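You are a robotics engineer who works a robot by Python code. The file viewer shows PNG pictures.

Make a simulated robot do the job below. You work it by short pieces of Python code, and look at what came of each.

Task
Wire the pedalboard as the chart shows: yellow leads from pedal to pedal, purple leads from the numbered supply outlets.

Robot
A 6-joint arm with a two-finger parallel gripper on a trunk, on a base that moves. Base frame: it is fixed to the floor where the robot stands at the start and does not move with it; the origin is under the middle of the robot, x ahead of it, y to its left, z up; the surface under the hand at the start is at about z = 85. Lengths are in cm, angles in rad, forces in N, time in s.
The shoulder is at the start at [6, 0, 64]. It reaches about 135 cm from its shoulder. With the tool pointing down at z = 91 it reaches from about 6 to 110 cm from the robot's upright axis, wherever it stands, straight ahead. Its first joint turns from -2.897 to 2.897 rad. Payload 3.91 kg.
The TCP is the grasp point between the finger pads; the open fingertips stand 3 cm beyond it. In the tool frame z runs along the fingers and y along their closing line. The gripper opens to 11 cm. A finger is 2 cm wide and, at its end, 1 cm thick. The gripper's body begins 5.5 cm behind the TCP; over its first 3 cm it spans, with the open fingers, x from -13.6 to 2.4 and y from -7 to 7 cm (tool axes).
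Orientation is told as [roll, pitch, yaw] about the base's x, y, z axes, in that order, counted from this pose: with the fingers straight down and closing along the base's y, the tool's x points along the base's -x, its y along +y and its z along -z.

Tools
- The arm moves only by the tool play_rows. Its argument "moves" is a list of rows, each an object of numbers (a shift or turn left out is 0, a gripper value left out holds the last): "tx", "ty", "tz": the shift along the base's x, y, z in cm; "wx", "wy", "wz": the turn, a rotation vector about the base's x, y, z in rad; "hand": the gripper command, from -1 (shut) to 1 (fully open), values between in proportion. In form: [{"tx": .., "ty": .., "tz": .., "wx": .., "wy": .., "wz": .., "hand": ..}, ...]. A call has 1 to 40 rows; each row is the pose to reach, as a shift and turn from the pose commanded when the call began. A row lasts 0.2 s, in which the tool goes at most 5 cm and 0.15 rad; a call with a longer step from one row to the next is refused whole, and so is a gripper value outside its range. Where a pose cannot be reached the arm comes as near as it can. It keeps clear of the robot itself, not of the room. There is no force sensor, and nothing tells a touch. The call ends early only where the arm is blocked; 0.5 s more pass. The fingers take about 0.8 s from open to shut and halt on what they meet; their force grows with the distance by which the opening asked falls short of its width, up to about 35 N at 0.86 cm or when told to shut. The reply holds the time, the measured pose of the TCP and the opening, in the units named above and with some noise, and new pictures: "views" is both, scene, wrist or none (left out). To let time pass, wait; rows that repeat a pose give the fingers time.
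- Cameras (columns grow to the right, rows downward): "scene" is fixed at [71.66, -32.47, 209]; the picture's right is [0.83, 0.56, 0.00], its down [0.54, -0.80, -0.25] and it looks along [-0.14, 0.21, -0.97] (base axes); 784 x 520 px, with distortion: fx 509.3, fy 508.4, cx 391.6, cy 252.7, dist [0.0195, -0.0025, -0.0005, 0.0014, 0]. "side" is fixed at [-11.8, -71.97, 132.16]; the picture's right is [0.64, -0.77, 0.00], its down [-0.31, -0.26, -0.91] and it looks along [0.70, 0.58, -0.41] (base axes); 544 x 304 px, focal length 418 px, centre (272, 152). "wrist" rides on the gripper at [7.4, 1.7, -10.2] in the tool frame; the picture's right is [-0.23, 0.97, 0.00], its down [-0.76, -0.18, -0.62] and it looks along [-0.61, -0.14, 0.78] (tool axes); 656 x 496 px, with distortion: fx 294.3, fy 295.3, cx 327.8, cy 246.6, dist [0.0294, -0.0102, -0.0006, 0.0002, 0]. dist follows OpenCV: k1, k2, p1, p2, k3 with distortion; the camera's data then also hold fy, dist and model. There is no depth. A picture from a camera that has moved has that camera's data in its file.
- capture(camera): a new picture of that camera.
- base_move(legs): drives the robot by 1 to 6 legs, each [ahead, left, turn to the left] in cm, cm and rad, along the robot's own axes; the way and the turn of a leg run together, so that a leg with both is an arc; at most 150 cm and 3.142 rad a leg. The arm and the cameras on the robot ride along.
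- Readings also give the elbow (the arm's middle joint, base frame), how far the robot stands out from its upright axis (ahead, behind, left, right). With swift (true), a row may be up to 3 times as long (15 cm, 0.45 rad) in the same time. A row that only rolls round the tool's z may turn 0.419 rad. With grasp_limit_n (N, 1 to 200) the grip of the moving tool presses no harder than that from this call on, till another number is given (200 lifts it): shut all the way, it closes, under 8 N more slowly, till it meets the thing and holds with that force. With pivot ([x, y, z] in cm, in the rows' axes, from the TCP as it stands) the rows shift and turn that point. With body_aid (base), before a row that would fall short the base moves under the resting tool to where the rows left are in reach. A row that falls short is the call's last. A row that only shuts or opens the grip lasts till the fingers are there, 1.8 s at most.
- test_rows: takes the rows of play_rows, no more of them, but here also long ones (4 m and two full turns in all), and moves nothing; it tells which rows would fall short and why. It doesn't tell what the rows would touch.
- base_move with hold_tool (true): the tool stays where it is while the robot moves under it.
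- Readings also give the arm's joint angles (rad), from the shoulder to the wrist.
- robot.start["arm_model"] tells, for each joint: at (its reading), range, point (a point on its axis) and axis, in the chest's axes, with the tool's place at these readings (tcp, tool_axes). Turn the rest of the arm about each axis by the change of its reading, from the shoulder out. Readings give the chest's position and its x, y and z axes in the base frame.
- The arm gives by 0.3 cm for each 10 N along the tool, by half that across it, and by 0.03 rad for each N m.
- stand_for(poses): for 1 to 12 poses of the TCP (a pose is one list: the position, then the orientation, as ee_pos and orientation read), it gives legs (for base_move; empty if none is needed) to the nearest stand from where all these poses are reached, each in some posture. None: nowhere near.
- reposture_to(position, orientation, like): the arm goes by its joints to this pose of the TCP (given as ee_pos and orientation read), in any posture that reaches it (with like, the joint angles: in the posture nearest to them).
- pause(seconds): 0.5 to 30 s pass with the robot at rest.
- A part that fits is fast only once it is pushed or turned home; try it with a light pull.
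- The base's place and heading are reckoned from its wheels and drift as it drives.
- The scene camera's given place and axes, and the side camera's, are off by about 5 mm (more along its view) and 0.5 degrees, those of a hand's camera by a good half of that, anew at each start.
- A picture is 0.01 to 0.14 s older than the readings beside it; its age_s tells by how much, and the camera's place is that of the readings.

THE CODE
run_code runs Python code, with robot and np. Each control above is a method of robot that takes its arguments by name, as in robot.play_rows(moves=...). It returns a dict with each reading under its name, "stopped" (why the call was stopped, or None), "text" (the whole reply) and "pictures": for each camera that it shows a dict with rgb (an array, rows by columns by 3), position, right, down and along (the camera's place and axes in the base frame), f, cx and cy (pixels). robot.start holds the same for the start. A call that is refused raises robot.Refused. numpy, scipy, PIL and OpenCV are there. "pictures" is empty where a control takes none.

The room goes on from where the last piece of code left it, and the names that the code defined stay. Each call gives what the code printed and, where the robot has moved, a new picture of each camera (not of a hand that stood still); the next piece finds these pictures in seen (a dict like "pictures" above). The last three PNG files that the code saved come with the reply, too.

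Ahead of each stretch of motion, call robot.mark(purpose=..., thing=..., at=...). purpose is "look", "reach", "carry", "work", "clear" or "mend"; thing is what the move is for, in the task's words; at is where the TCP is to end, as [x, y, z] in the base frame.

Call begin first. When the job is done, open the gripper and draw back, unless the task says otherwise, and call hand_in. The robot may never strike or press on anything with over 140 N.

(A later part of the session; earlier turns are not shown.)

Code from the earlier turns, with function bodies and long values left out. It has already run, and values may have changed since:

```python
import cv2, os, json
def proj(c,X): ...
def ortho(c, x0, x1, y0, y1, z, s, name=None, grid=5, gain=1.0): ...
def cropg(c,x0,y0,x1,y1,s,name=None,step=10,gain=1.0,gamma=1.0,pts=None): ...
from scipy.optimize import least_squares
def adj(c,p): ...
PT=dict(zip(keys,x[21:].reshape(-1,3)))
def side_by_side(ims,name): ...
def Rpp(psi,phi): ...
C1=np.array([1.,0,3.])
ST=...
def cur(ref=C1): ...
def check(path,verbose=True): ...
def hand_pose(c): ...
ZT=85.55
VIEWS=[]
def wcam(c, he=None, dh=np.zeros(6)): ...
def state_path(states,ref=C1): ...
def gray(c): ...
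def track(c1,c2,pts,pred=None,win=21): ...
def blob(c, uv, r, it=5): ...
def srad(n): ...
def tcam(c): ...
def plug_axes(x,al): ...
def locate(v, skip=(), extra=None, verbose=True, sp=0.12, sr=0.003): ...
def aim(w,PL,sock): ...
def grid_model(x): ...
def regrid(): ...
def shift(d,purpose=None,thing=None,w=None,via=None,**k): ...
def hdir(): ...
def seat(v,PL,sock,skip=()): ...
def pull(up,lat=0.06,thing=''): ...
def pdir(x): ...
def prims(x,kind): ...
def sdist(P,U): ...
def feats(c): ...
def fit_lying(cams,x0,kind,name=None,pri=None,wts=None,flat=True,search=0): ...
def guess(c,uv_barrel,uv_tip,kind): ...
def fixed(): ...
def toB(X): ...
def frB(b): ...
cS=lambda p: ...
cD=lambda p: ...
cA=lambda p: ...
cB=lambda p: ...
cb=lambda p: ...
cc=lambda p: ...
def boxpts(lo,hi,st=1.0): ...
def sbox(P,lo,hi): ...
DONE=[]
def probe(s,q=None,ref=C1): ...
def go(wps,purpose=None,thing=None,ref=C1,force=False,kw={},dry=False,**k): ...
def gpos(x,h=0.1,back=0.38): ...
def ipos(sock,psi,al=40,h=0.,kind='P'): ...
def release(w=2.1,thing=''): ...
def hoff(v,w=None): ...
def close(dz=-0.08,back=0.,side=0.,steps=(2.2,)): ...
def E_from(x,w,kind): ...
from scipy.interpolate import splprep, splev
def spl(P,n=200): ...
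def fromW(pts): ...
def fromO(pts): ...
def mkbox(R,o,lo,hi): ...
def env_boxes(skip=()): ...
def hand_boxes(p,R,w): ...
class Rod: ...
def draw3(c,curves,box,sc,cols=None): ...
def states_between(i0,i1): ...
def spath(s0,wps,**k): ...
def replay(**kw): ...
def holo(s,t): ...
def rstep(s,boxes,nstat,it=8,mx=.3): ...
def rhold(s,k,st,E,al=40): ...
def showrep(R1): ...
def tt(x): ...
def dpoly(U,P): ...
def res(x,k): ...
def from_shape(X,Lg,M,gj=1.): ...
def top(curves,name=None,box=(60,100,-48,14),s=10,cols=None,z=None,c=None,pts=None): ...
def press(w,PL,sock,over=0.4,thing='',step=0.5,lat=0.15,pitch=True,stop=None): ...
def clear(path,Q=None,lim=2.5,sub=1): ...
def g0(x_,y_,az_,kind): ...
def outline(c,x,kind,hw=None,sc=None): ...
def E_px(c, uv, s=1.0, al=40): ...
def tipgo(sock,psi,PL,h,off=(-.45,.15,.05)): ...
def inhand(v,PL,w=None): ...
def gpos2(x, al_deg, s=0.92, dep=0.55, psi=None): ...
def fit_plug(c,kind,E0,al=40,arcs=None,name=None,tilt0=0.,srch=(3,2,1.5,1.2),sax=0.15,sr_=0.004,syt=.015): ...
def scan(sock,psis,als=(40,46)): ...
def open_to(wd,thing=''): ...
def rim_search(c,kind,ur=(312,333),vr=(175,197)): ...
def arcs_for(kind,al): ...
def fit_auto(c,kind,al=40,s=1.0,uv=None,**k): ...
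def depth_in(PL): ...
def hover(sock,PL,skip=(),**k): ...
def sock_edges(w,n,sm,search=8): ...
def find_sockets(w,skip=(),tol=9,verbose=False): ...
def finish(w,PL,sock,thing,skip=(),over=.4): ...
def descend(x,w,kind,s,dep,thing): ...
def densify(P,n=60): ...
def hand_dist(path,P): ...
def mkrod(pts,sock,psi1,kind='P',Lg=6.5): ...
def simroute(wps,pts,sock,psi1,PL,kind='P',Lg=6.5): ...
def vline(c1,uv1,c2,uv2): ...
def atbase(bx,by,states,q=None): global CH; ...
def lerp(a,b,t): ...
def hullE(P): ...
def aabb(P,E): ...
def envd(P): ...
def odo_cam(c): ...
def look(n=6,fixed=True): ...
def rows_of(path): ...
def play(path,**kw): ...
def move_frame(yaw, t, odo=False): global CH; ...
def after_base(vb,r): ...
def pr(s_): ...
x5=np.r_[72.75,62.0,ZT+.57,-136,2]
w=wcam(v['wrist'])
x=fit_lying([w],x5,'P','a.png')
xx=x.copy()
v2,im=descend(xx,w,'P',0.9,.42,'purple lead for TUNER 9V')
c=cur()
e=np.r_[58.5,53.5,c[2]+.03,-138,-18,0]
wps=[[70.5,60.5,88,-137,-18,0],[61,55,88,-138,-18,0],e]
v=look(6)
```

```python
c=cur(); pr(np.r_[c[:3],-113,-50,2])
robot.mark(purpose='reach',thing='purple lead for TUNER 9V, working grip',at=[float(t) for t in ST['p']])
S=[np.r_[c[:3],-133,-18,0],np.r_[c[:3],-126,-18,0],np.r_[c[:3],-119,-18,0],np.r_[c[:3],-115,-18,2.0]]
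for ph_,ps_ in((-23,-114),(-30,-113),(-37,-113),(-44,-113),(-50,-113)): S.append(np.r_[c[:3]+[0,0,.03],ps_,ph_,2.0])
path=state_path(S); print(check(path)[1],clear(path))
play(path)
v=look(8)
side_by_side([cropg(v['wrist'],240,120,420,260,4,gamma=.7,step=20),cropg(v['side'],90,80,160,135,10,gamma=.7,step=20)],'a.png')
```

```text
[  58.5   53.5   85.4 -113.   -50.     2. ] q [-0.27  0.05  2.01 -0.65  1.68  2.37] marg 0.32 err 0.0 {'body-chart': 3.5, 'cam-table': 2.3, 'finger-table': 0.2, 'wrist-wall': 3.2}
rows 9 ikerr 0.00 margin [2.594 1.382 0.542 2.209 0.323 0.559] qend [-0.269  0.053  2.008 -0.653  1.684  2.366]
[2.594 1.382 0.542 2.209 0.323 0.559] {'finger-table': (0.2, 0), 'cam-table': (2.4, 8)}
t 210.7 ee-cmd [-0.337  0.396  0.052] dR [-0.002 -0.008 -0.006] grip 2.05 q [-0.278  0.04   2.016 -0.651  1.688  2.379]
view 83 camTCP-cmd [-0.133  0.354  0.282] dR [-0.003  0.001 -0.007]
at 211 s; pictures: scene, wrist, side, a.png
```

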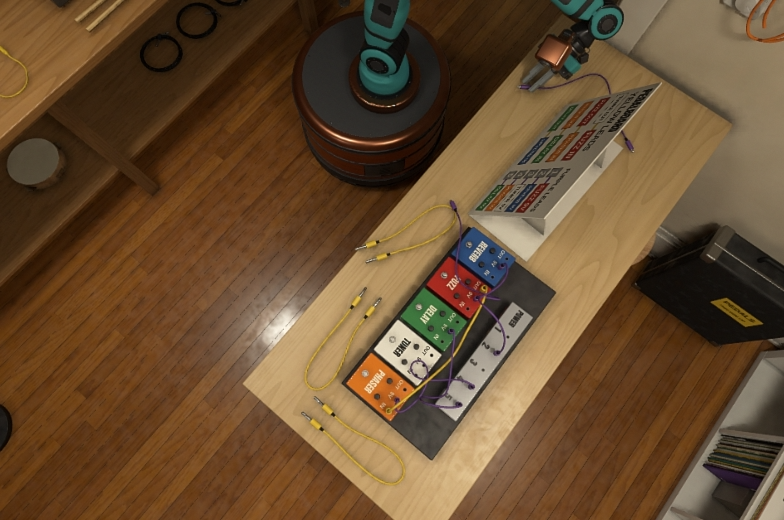

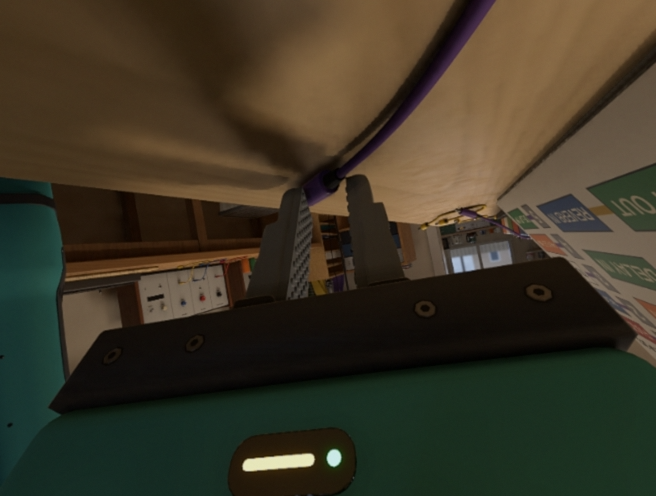

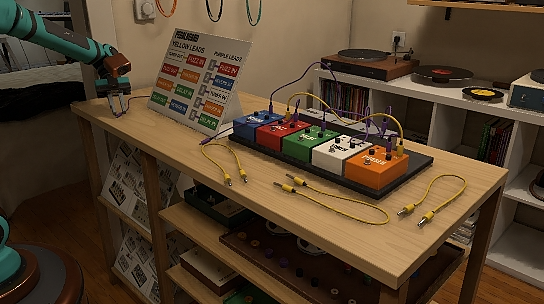

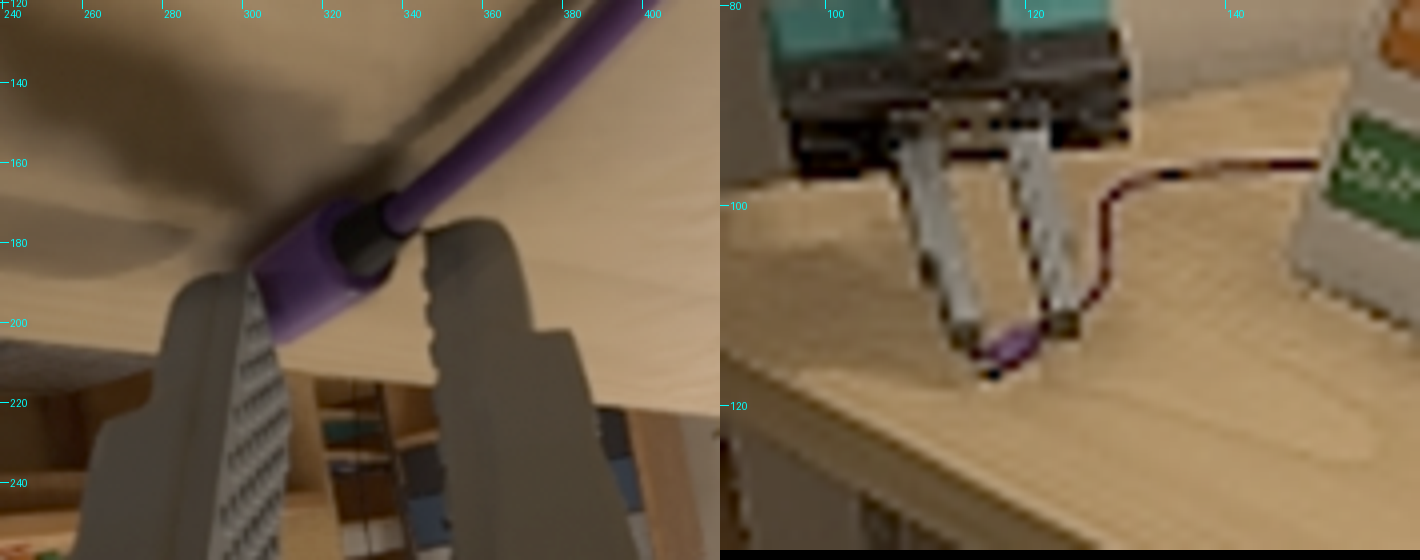

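```python
w=wcam(v['wrist']); p,R=w['hand']; cc=p+R@C1; print('corner',cc)
x=fit_lying([w,v['scene']],np.r_[cc[0]-.4,cc[1]-.6,ZT+.57,-143,0],'P','a.png')
side_by_side([ortho(v['scene'],48,100,35,82,ZT+.5,16,gain=1.2),ortho(v['scene'],53,66,47,60,ZT+.5,60,gain=1.3,grid=1)],'b.png')
```

```text
corner [58.352 53.852 85.691]
plug [  57.499   52.914   85.62  -145.186   -1.551]
at 211 s; pictures: a.png, b.png
```

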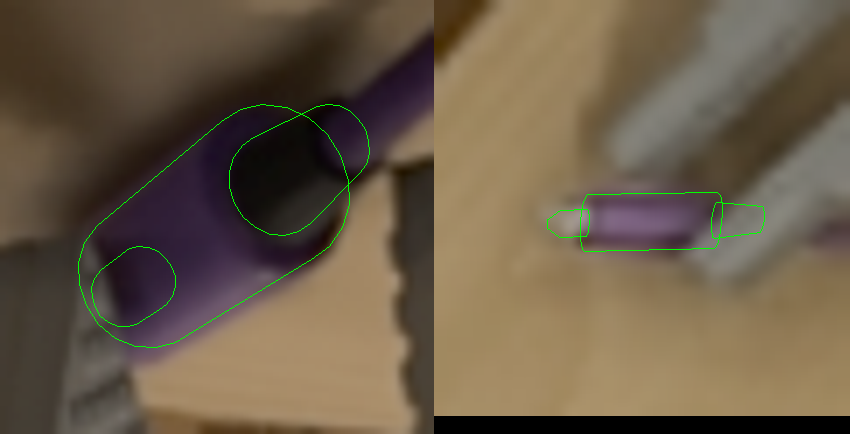

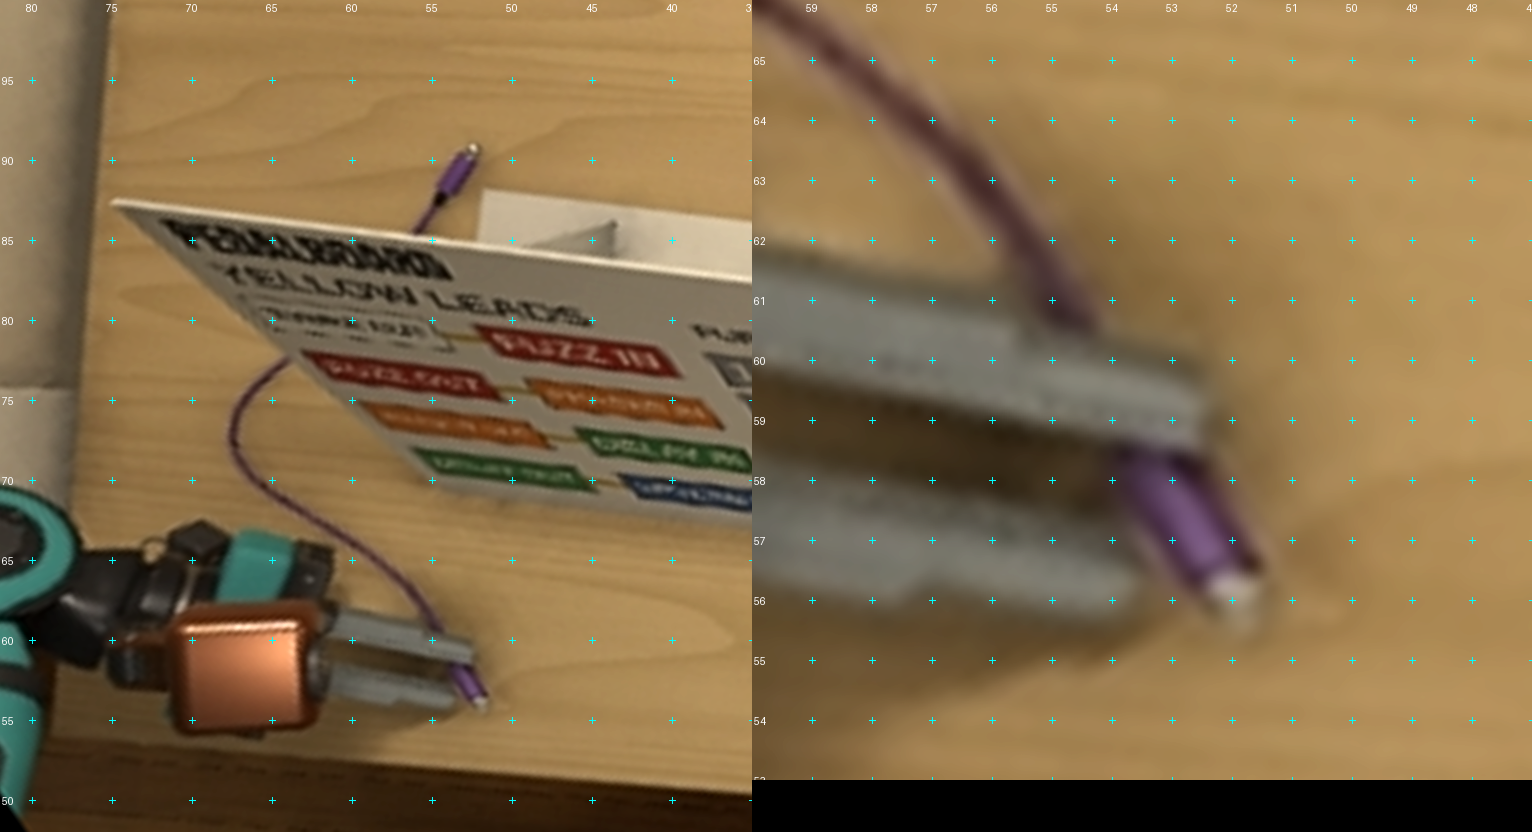

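```python
x=fit_lying([w],np.r_[57.7,53.3,ZT+.57,-145,0],'P','b.png')
xx=x.copy(); xx[4]=0; xx[2]=ZT+.565
tg=gpos2(xx,40,.92,.47); d=tg-cc; print(d); c=cur(); e=np.r_[c[:3]+d,-137,-50,2.3]; pr(e)
mid=np.r_[c[:3]+d*[.3,.3,0],-126,-50,2.3]
go([mid,e],'reach','purple lead for TUNER 9V, working grip',vmax=2,wmax=.13)
v2=look(8,False); w2=wcam(v2['wrist']); p,R=w2['hand']; xe=xx.copy(); xe[:3]+=p+R@C1-tg
side_by_side([outline(w2,xe,'P',hw=38,sc=6),cropg(v2['wrist'],240,120,420,260,4,gamma=.7,step=20)],'a.png')
```

```text
plug [  57.56    53.017   85.642 -145.748   -1.429]
[-0.437 -0.593 -0.376]
[  58.1   52.9   85.  -137.   -50.     2.3] q [-0.17  0.12  1.93 -0.45  1.84  2.61] marg 0.17 err 0.0 {'body-chart': 1.8, 'cam-table': 2.0, 'finger-table': -0.2, 'flange-chart': 3.5, 'wrist-chart': 3.2}
rows 5 ikerr 0.00 margin [2.603 1.529 0.57  2.231 0.166 0.392] qend [-0.173  0.125  1.929 -0.454  1.841  2.609]
{'cam-table': (2.0, 4), 'finger-table': (-0.2, 4), 'body-chart': (1.8, 4)}
t 212.8 ee-cmd [-0.393  0.304 -0.002] dR [-0.004 -0.004 -0.006] grip 2.24 q [-0.178  0.112  1.939 -0.452  1.843  2.621]
view 84 camTCP-cmd [-0.332  0.178  0.145] dR [-0.003 -0.002 -0.006]
at 213 s; pictures: scene, wrist, side, b.png, a.png
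```

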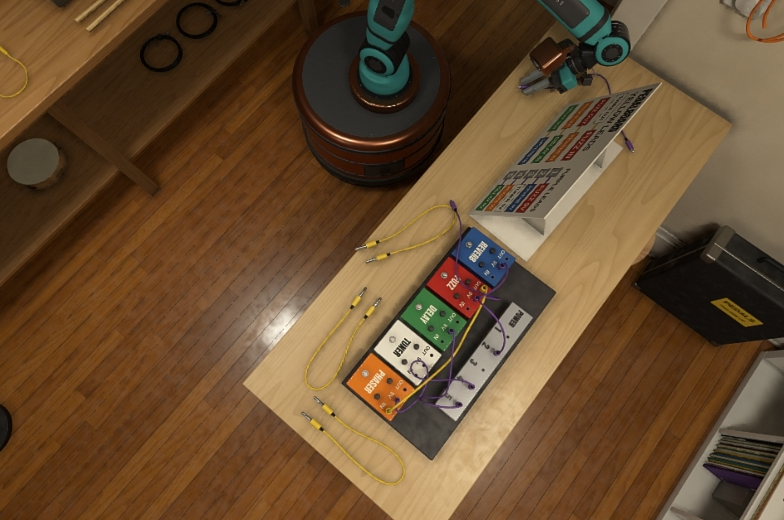

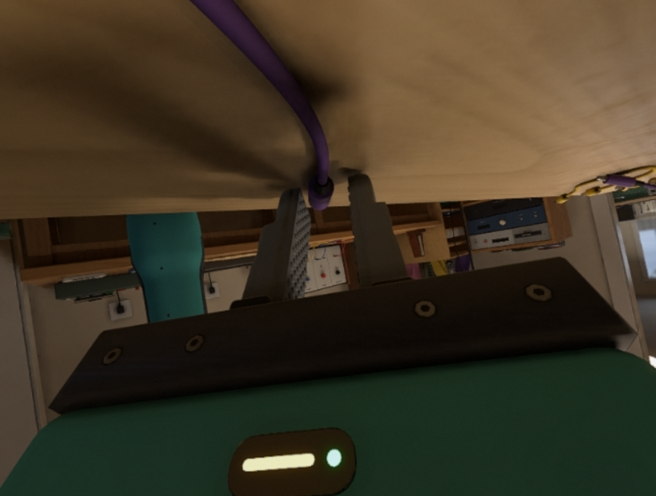

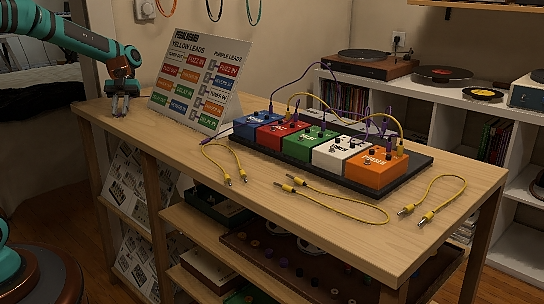

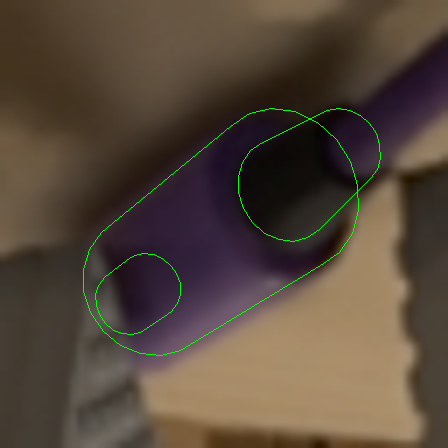

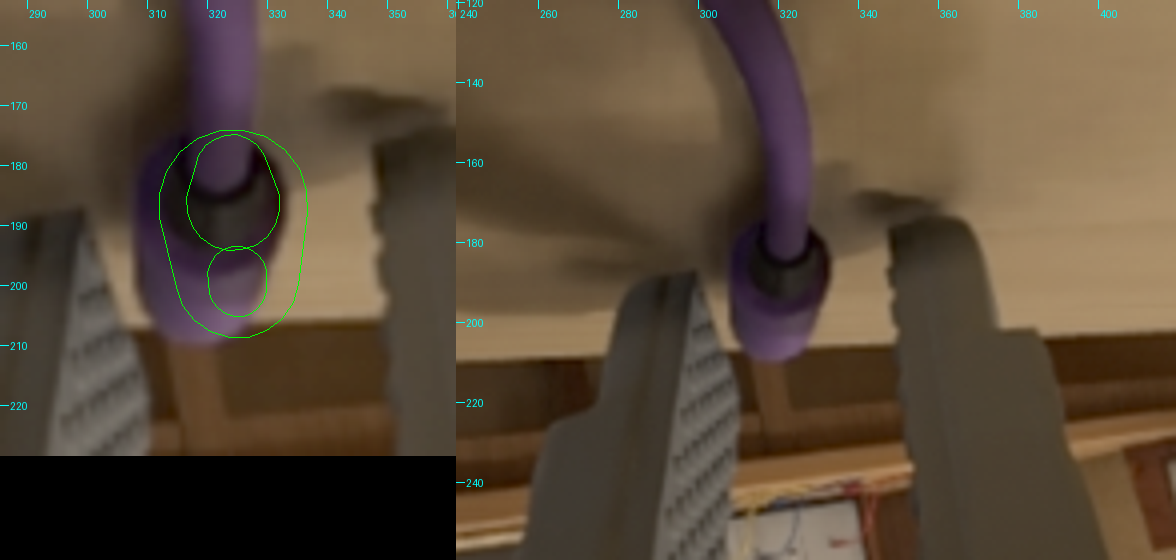

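```python
close(dz=0.0,side=-0.2,steps=(1.7,))
v=look(8); PL=fit_auto(v['wrist'],'P',al=40,s=.9,uv=(322.5,187.5),name='a.png'); print({k:PL[k] for k in ('tilt','tip','a')})
```

```text
t 213.4 ee-cmd [-0.257  0.318 -0.142] dR [-0.004 -0.002 -0.007] grip 1.07 q [-0.182  0.112  1.941 -0.45   1.845  2.623]
view 85 camTCP-cmd [-0.205  0.191  0.247] dR [-0.004  0.002 -0.007]
E [ 1.365 -0.035  1.834] axial -0.23 tilt 2.1 ytilt 0.4 tip [-0.981 -0.011  4.431] {'front': (21, 0.03), 'rear': (46, 0.18), 'base': (28, 0.2)}
start (322.5, 187.5) corner ahead of rear face 1.13, axis above corner 0.51
{'tilt': np.float64(2.094600653136938), 'tip': array([-0.981, -0.011,  4.431]), 'a': array([-0.67 ,  0.007,  0.742])}
at 213 s; pictures: scene, wrist, side, a.png
```

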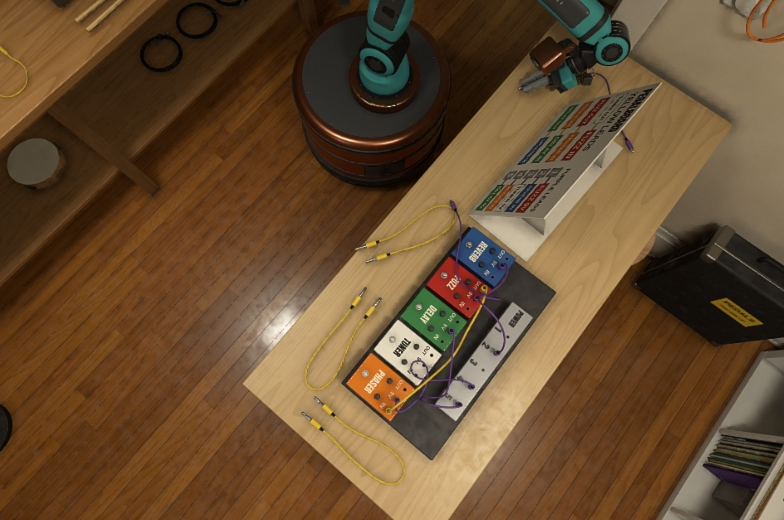

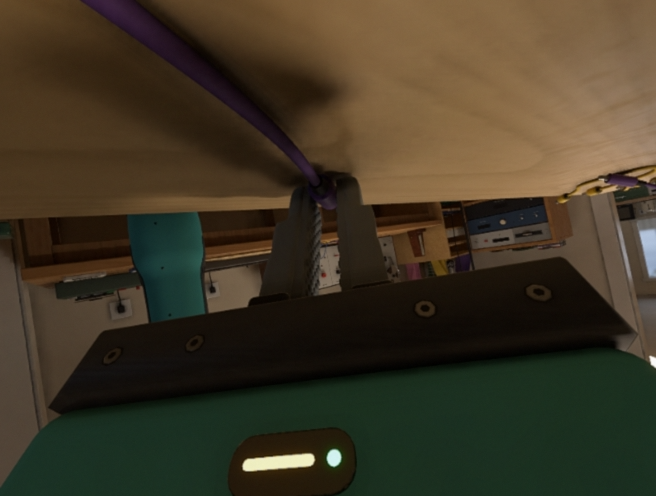

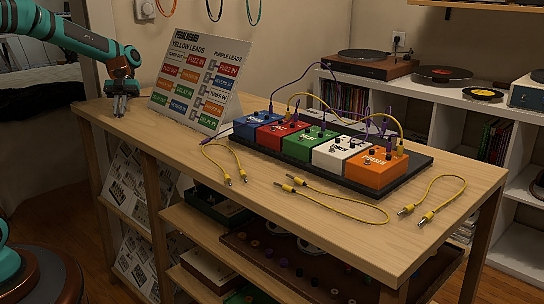

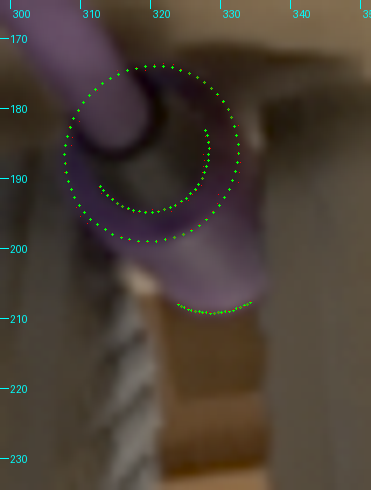

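```python
def purple(c):
    a=c['rgb'].astype(np.float32); r_,g_,b_=a[...,0],a[...,1],a[...,2]; s_=r_+g_+b_+30
    return cv2.GaussianBlur(((b_-g_)/s_*10+((r_-g_)/s_)*2).clip(0,1),(0,0),.8)
cw=[]
for i in (53,64,75,76):
    V=VIEWS[i]; w_,f_=locate(V,skip=DONE+['TUN_9V'],verbose=False,sp=.3,sr=.006); cw.append(w_); print(i,len(f_))
side_by_side([cropg(cw[0],420,0,600,180,4,gamma=.8,step=20,pts=proj(cw[0],[PT['TUN_9V']])),cropg(cw[1],380,0,560,180,4,gamma=.8,step=20,pts=proj(cw[1],[PT['TUN_9V']]))],'a.png')
# hand-picked centre lines of the curl, from the PHASER side round to the outlet side
pA=np.array([(534,0),(520,15),(505,32),(493,58),(485,85),(483,105),(488,123),(499,132),(510,133),(525,126),(537,109),(544,86),(543,62),(536,40),(522,19),(507,0)],float)
pB=np.array([(380,61),(400,75),(425,86),(455,90),(480,88),(497,81),(504,66),(499,54),(487,46),(470,44),(452,48),(438,59),(432,76),(432,100),(437,125)],float)
pC=np.array([(459,200),(458,185),(454,174),(448,168),(440,165.3),(432,166.5),(427,171),(426.5,177),(431,182),(440,184.7),(450,184.3),(459,182.7),(470,180)],float)
X0_=np.array([(79,-29.5,95),(78.2,-27.5,94),(77,-25.8,93.2),(75.7,-25.3,92.6),(74.3,-25.8,92.3),(73.7,-27,92.4),(74.2,-28.3,93),(75.8,-28.8,94),(77.8,-28.2,95.2),(79.5,-27.2,96.5)])
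def curve(X,n=120):
    tck,u=splprep(X.T,s=0,k=3); return np.array(splev(np.linspace(0,1,n),tck)).T
def dseg(P,U):
    a,b=P[:-1],P[1:]; d=b-a; t=np.clip(((U[:,None]-a)*d).sum(2)/(d*d).sum(1),0,1); return np.linalg.norm(U[:,None]-a-t[...,None]*d,axis=2).min(1)
def rs_(z):
    X=z.reshape(-1,3); Cc=curve(X); out=[]
    for c_,P_,k0,k1 in((cw[0],pA,2,-2),(cw[1],pB,1,-2),(cw[2],pC,1,-2)): out.append(dseg(proj(c_,Cc),P_[k0:k1]))
    L=np.linalg.norm(np.diff(X,axis=0),axis=1)
    return np.r_[np.concatenate(out),(X-X0_).ravel()*.4,np.diff(X,3,axis=0).ravel()*.7]
sol=least_squares(rs_,X0_.ravel()); CURL=curve(sol.x.reshape(-1,3)); print((sol.x.reshape(-1,3)-PT['TUN_9V']).round(2))
side_by_side([draw3(cw[0],[CURL],(420,0,600,180),3),draw3(cw[1],[CURL],(380,0,560,180),3),draw3(cw[2],[CURL],(410,140,490,220),7)],'b.png')
```

```text
53 7
64 4
75 2
76 4
[[ 3.54 -4.18  2.8 ]
 [ 2.22 -1.76  1.63]
 [ 0.78 -0.23  0.95]
 [-0.6   0.37  0.66]
 [-1.67 -0.07  0.51]
 [-2.02 -1.06  0.54]
 [-1.38 -2.14  0.89]
 [-0.02 -2.84  1.47]
 [ 1.9  -2.56  2.48]
 [ 4.34 -1.76  4.27]]
at 213 s; pictures: a.png, b.png
```

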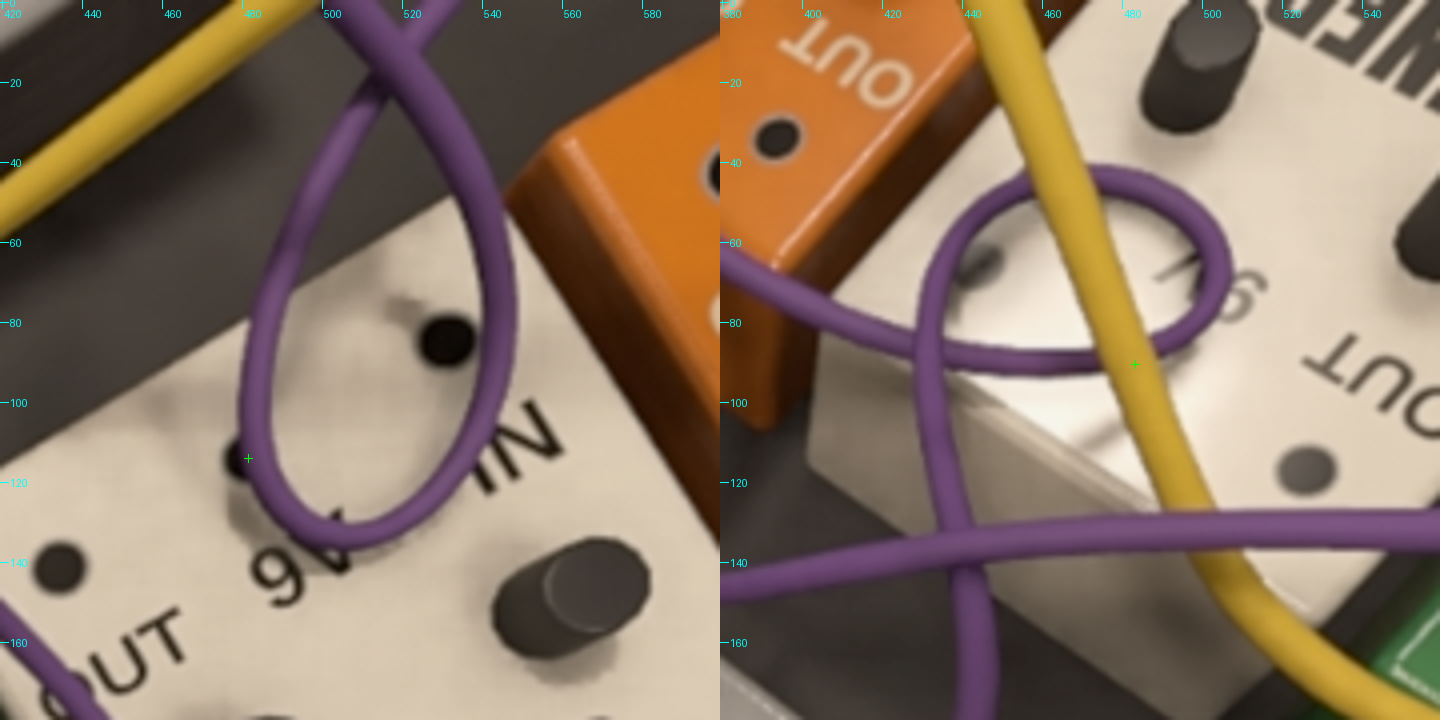

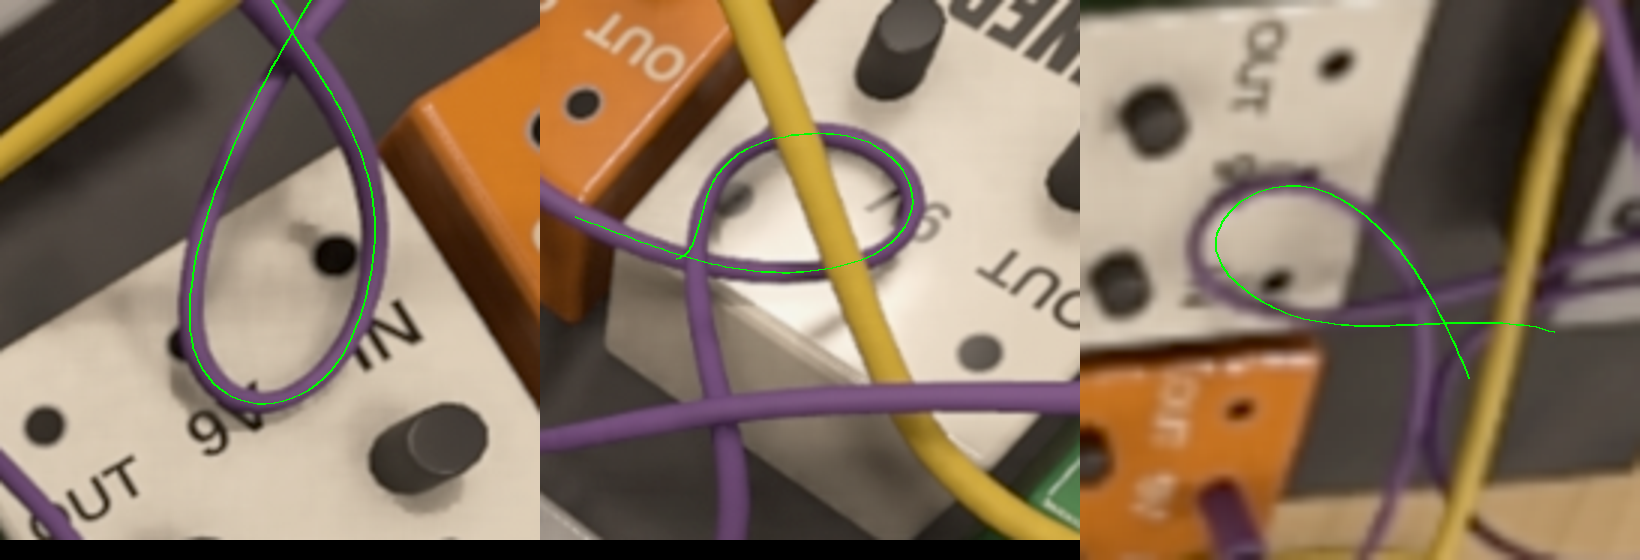

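```python
V=VIEWS[66]; w66,f_=locate(V,skip=DONE+['TUN_9V'],verbose=False,sp=.3,sr=.006)
side_by_side([cropg(w66,400,0,560,120,4,gamma=.8,step=10,pts=proj(w66,[PT['TUN_9V']])),cropg(cw[3],320,0,420,60,6,gamma=.8,step=10,pts=proj(cw[3],[PT['TUN_9V']])),cropg(v['scene'],400,350,440,390,14,gamma=.8,step=5,pts=proj(v['scene'],[PT['TUN_9V']]))],'a.png')
cropg(v['side'],340,120,385,155,24,'b.png',gamma=.9,step=5,pts=proj(v['side'],[PT['TUN_9V']]))
```

```text
at 213 s; pictures: a.png, b.png
```

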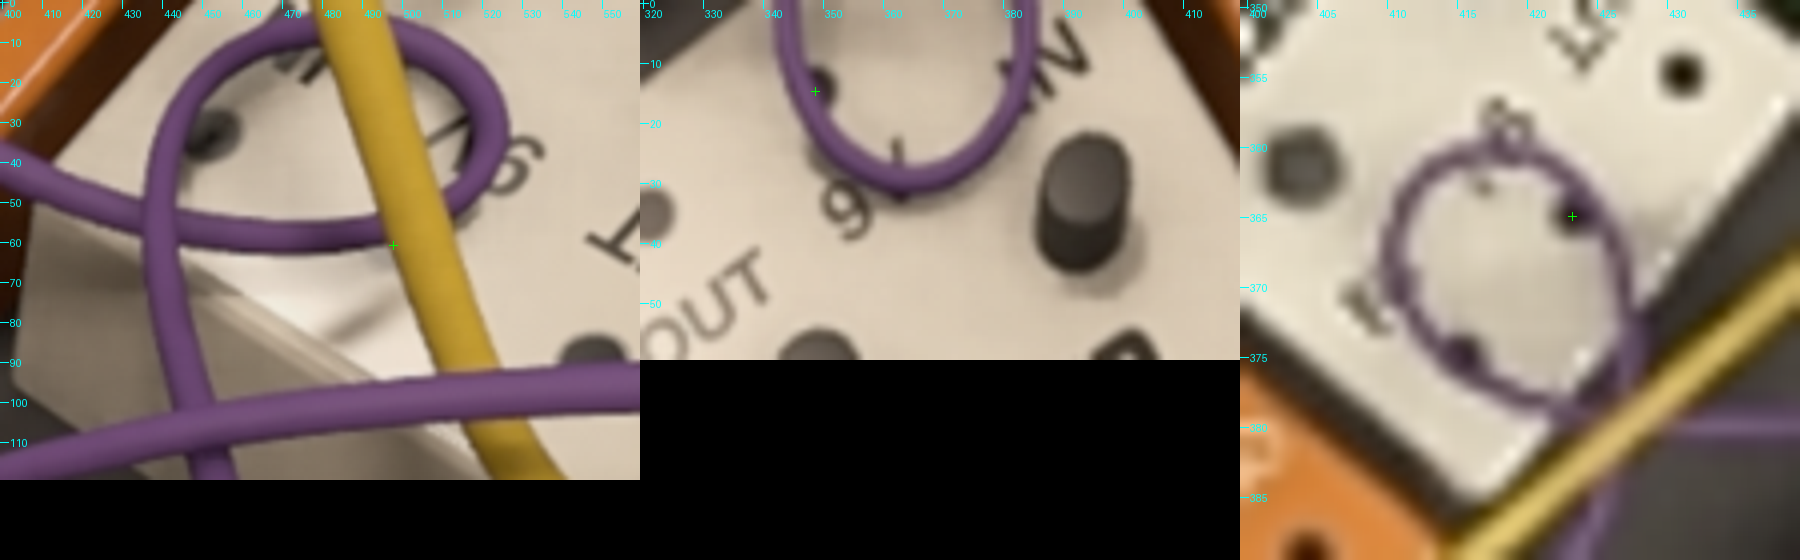

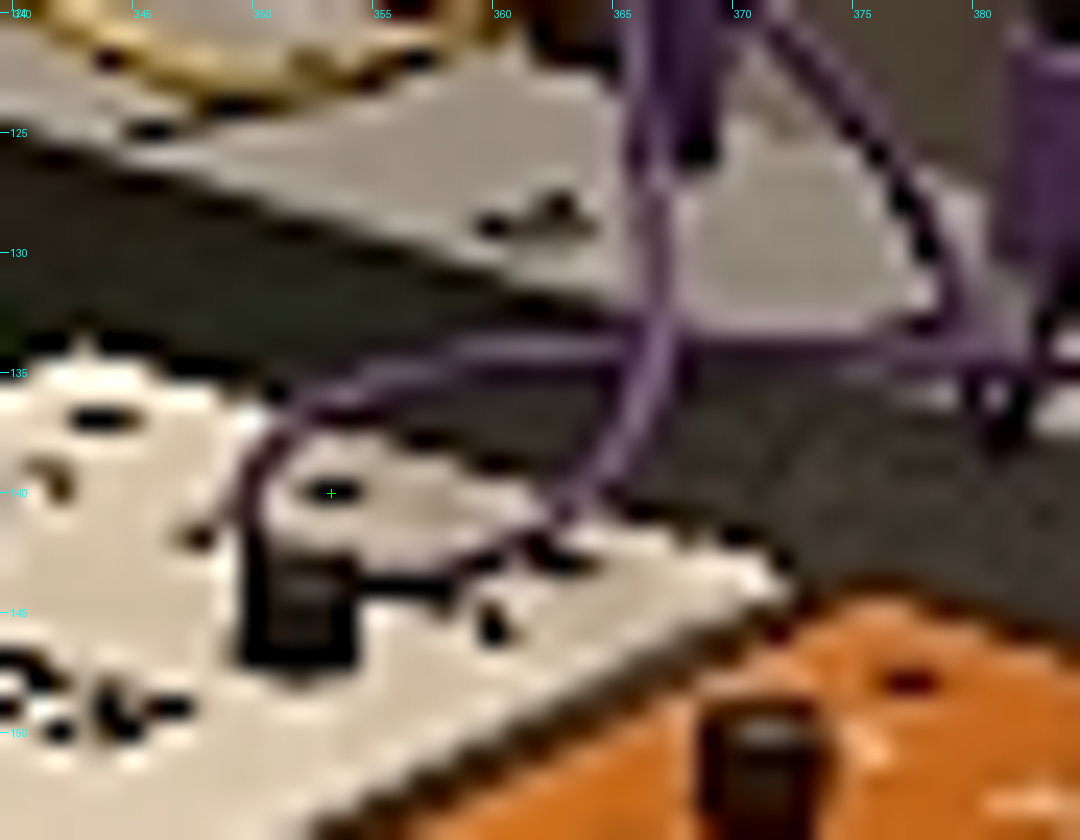

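```python
pS=np.array([(426.5,380),(427.6,376),(427,371),(425.8,366),(423.7,363),(421,361),(418.5,360.3),(415,360.5),(411.8,363),(410.3,367),(410.8,371),(413,374.5),(417,377.3),(422,378.8),(428,379.5)],float)
pD=np.array([(370,134),(365,134),(360,134.3),(356,135.2),(352.5,136.8),(350.3,139),(349.8,141),(356,144),(359,143.3),(362.5,141.3),(365,138.5),(366.5,135),(366.8,131)],float)
pE=np.array([(344,2),(345,10),(349,20),(356,27),(364,29.5),(372,27),(379,20),(383,11),(384,2)],float)
pF=np.array([(420,49),(440,55),(460,58),(480,59),(495,57),(513,52),(520,43),(522,32),(518,21),(508,13),(476,7),(463,11),(450,20),(442,33),(439,50),(440,70)],float)
OBS_=[(v['scene'],pS,1.5),(v['side'],pD,2.),(cw[3],pE,.6),(w66,pF,.4),(cw[1],pB[1:-2],.4)]
def rs_(z):
    X=z.reshape(-1,3); Cc=curve(X)
    return np.r_[np.concatenate([dseg(proj(c_,Cc),P_)*k_ for c_,P_,k_ in OBS_]),(X-X0_).ravel()*.15,np.diff(X,3,axis=0).ravel()*.5]
X0_=np.array([(79.5,-31,95),(78.6,-28,94),(77,-25.8,93.0),(75.7,-25.3,92.5),(74.3,-25.8,92.1),(73.5,-27,92.1),(74.2,-28.3,92.6),(75.8,-28.8,93.3),(77.8,-28.2,94.5),(80,-27.2,96.5)])
sol=least_squares(rs_,X0_.ravel()); CURL=curve(sol.x.reshape(-1,3)); print((CURL[::6]-PT['TUN_9V']).round(2))
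side_by_side([draw3(w66,[CURL],(400,0,560,120),4),draw3(cw[2],[CURL],(410,140,490,220),6),draw3(v['side'],[CURL],(340,120,385,155),14)],'b.png')
```

```text
[[ 3.25 -8.5   2.69]
 [ 3.02 -7.45  2.56]
 [ 2.92 -6.34  2.35]
 [ 2.86 -5.19  2.1 ]
 [ 2.78 -4.04  1.84]
 [ 2.59 -2.92  1.59]
 [ 2.24 -1.87  1.4 ]
 [ 1.64 -0.91  1.27]
 [ 0.82 -0.13  1.08]
 [-0.16  0.37  0.7 ]
 [-1.25  0.31  0.37]
 [-2.14 -0.42  0.23]
 [-2.31 -1.57  0.19]
 [-1.72 -2.53  0.36]
 [-0.74 -3.03  0.73]
 [ 0.29 -3.06  1.21]
 [ 1.29 -2.79  1.78]
 [ 2.22 -2.35  2.45]
 [ 3.05 -1.91  3.21]
 [ 3.74 -1.63  4.06]]
at 213 s; pictures: b.png
```

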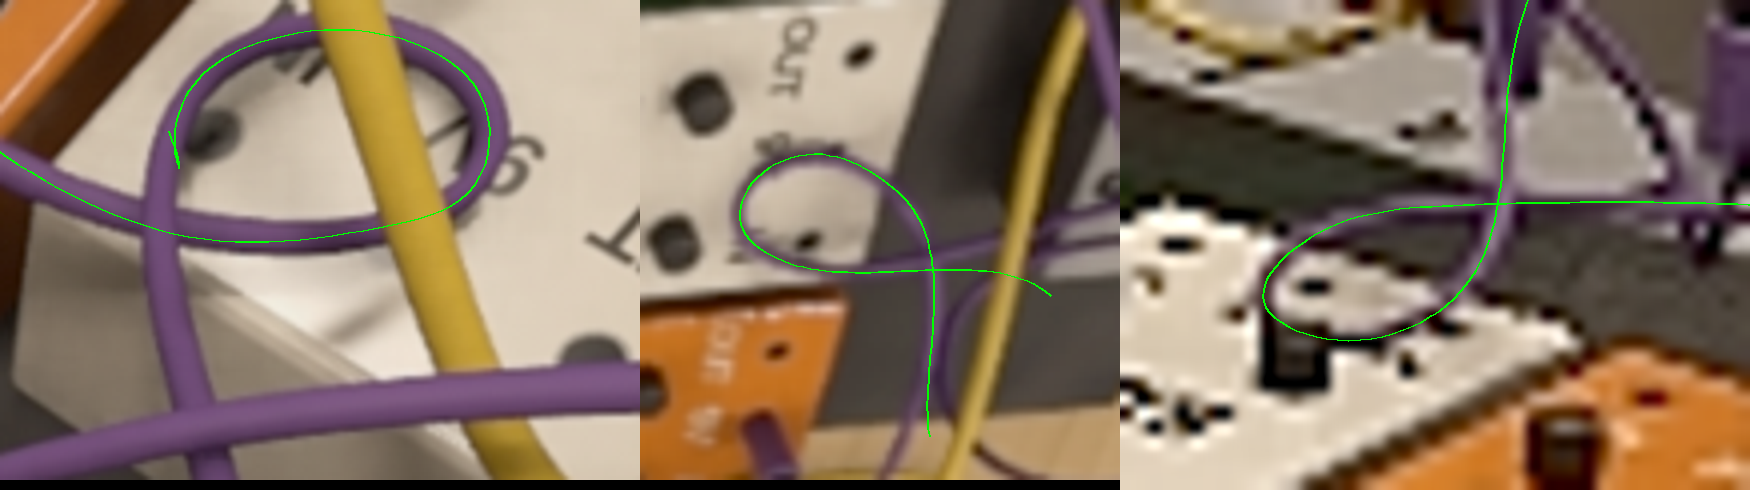

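```python
c=cur()
wps=[np.r_[c[:3]+[0,.8,4],-137,-44,0],[58,58,100,-137,-24,0],[58,60,114,-135,-16,0],[57.5,54,122,-122,-16,0]]
path=go(wps,dry=True,vmax=3.6,wmax=.13); Q,m,bad=check(path,False); cl=clear(path,Q,lim=5); print(cl)
if m.min()>.04 and min(v_[0] for k_,v_ in cl.items() if 'table' not in k_)>1.5:
    go(wps,'carry','purple lead for TUNER 9V',vmax=3.6,wmax=.13)
    v=look(4)
    side_by_side([cropg(v['scene'],480,0,700,200,4,gamma=.8,step=20),cropg(v['side'],70,0,220,150,6,gamma=.7,step=20)],'a.png')
```

```text
rows 13 ikerr 0.00 margin [ 2.678  1.387  0.649  2.423 -0.037  0.401] qend [-0.09  -0.061  1.315 -0.251  2.044  2.114]
{'finger-table': (1.2, 0)}
{'body-chart': (3.0, 0), 'cam-table': (3.8, 0), 'finger-table': (1.2, 0), 'flange-chart': (4.8, 0), 'wrist-chart': (3.2, 0), 'fore-chart': (4.6, 0)}
at 213 s; pictures: none, as the robot has not moved
```

```python
wps=[np.r_[c[:3]+[0,.8,4],-137,-44,0],[58,58,100,-137,-22,0],[58,60,114,-134,-9,0],[57.5,54,121.5,-120,-6,0]]
path=go(wps,dry=True,vmax=3.6,wmax=.13); Q,m,bad=check(path,False); cl=clear(path,Q,lim=5); print(cl)
if m.min()>.04 and min(v_[0] for k_,v_ in cl.items() if 'table' not in k_)>1.5:
    go(wps,'carry','purple lead for TUNER 9V',vmax=3.6,wmax=.13)
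    v=look(4)
    side_by_side([cropg(v['scene'],480,0,700,200,4,gamma=.8,step=20),cropg(v['side'],70,0,220,150,6,gamma=.7,step=20)],'a.png')
```

```text
rows 13 ikerr 0.00 margin [2.688 1.358 0.649 2.423 0.065 0.401] qend [-0.024 -0.1    1.352 -0.096  1.942  2.079]
{'finger-table': (1.2, 0)}
{'body-chart': (3.0, 0), 'cam-table': (3.8, 0), 'finger-table': (1.2, 0), 'flange-chart': (4.8, 0), 'wrist-chart': (3.2, 0), 'fore-chart': (4.6, 0)}
rows 13 ikerr 0.00 margin [2.688 1.358 0.649 2.423 0.065 0.401] qend [-0.024 -0.1    1.352 -0.096  1.942  2.079]
{'finger-table': (1.2, 0)}
t 216.9 ee-cmd [-0.33   0.38  -0.058] dR [-0.003  0.002 -0.01 ] grip 1.06 q [-0.031 -0.112  1.361 -0.099  1.946  2.093]
view 86 camTCP-cmd [-0.474  0.187  0.049] dR [-0.002  0.004 -0.011]
at 218 s; pictures: scene, wrist, side, a.png
```

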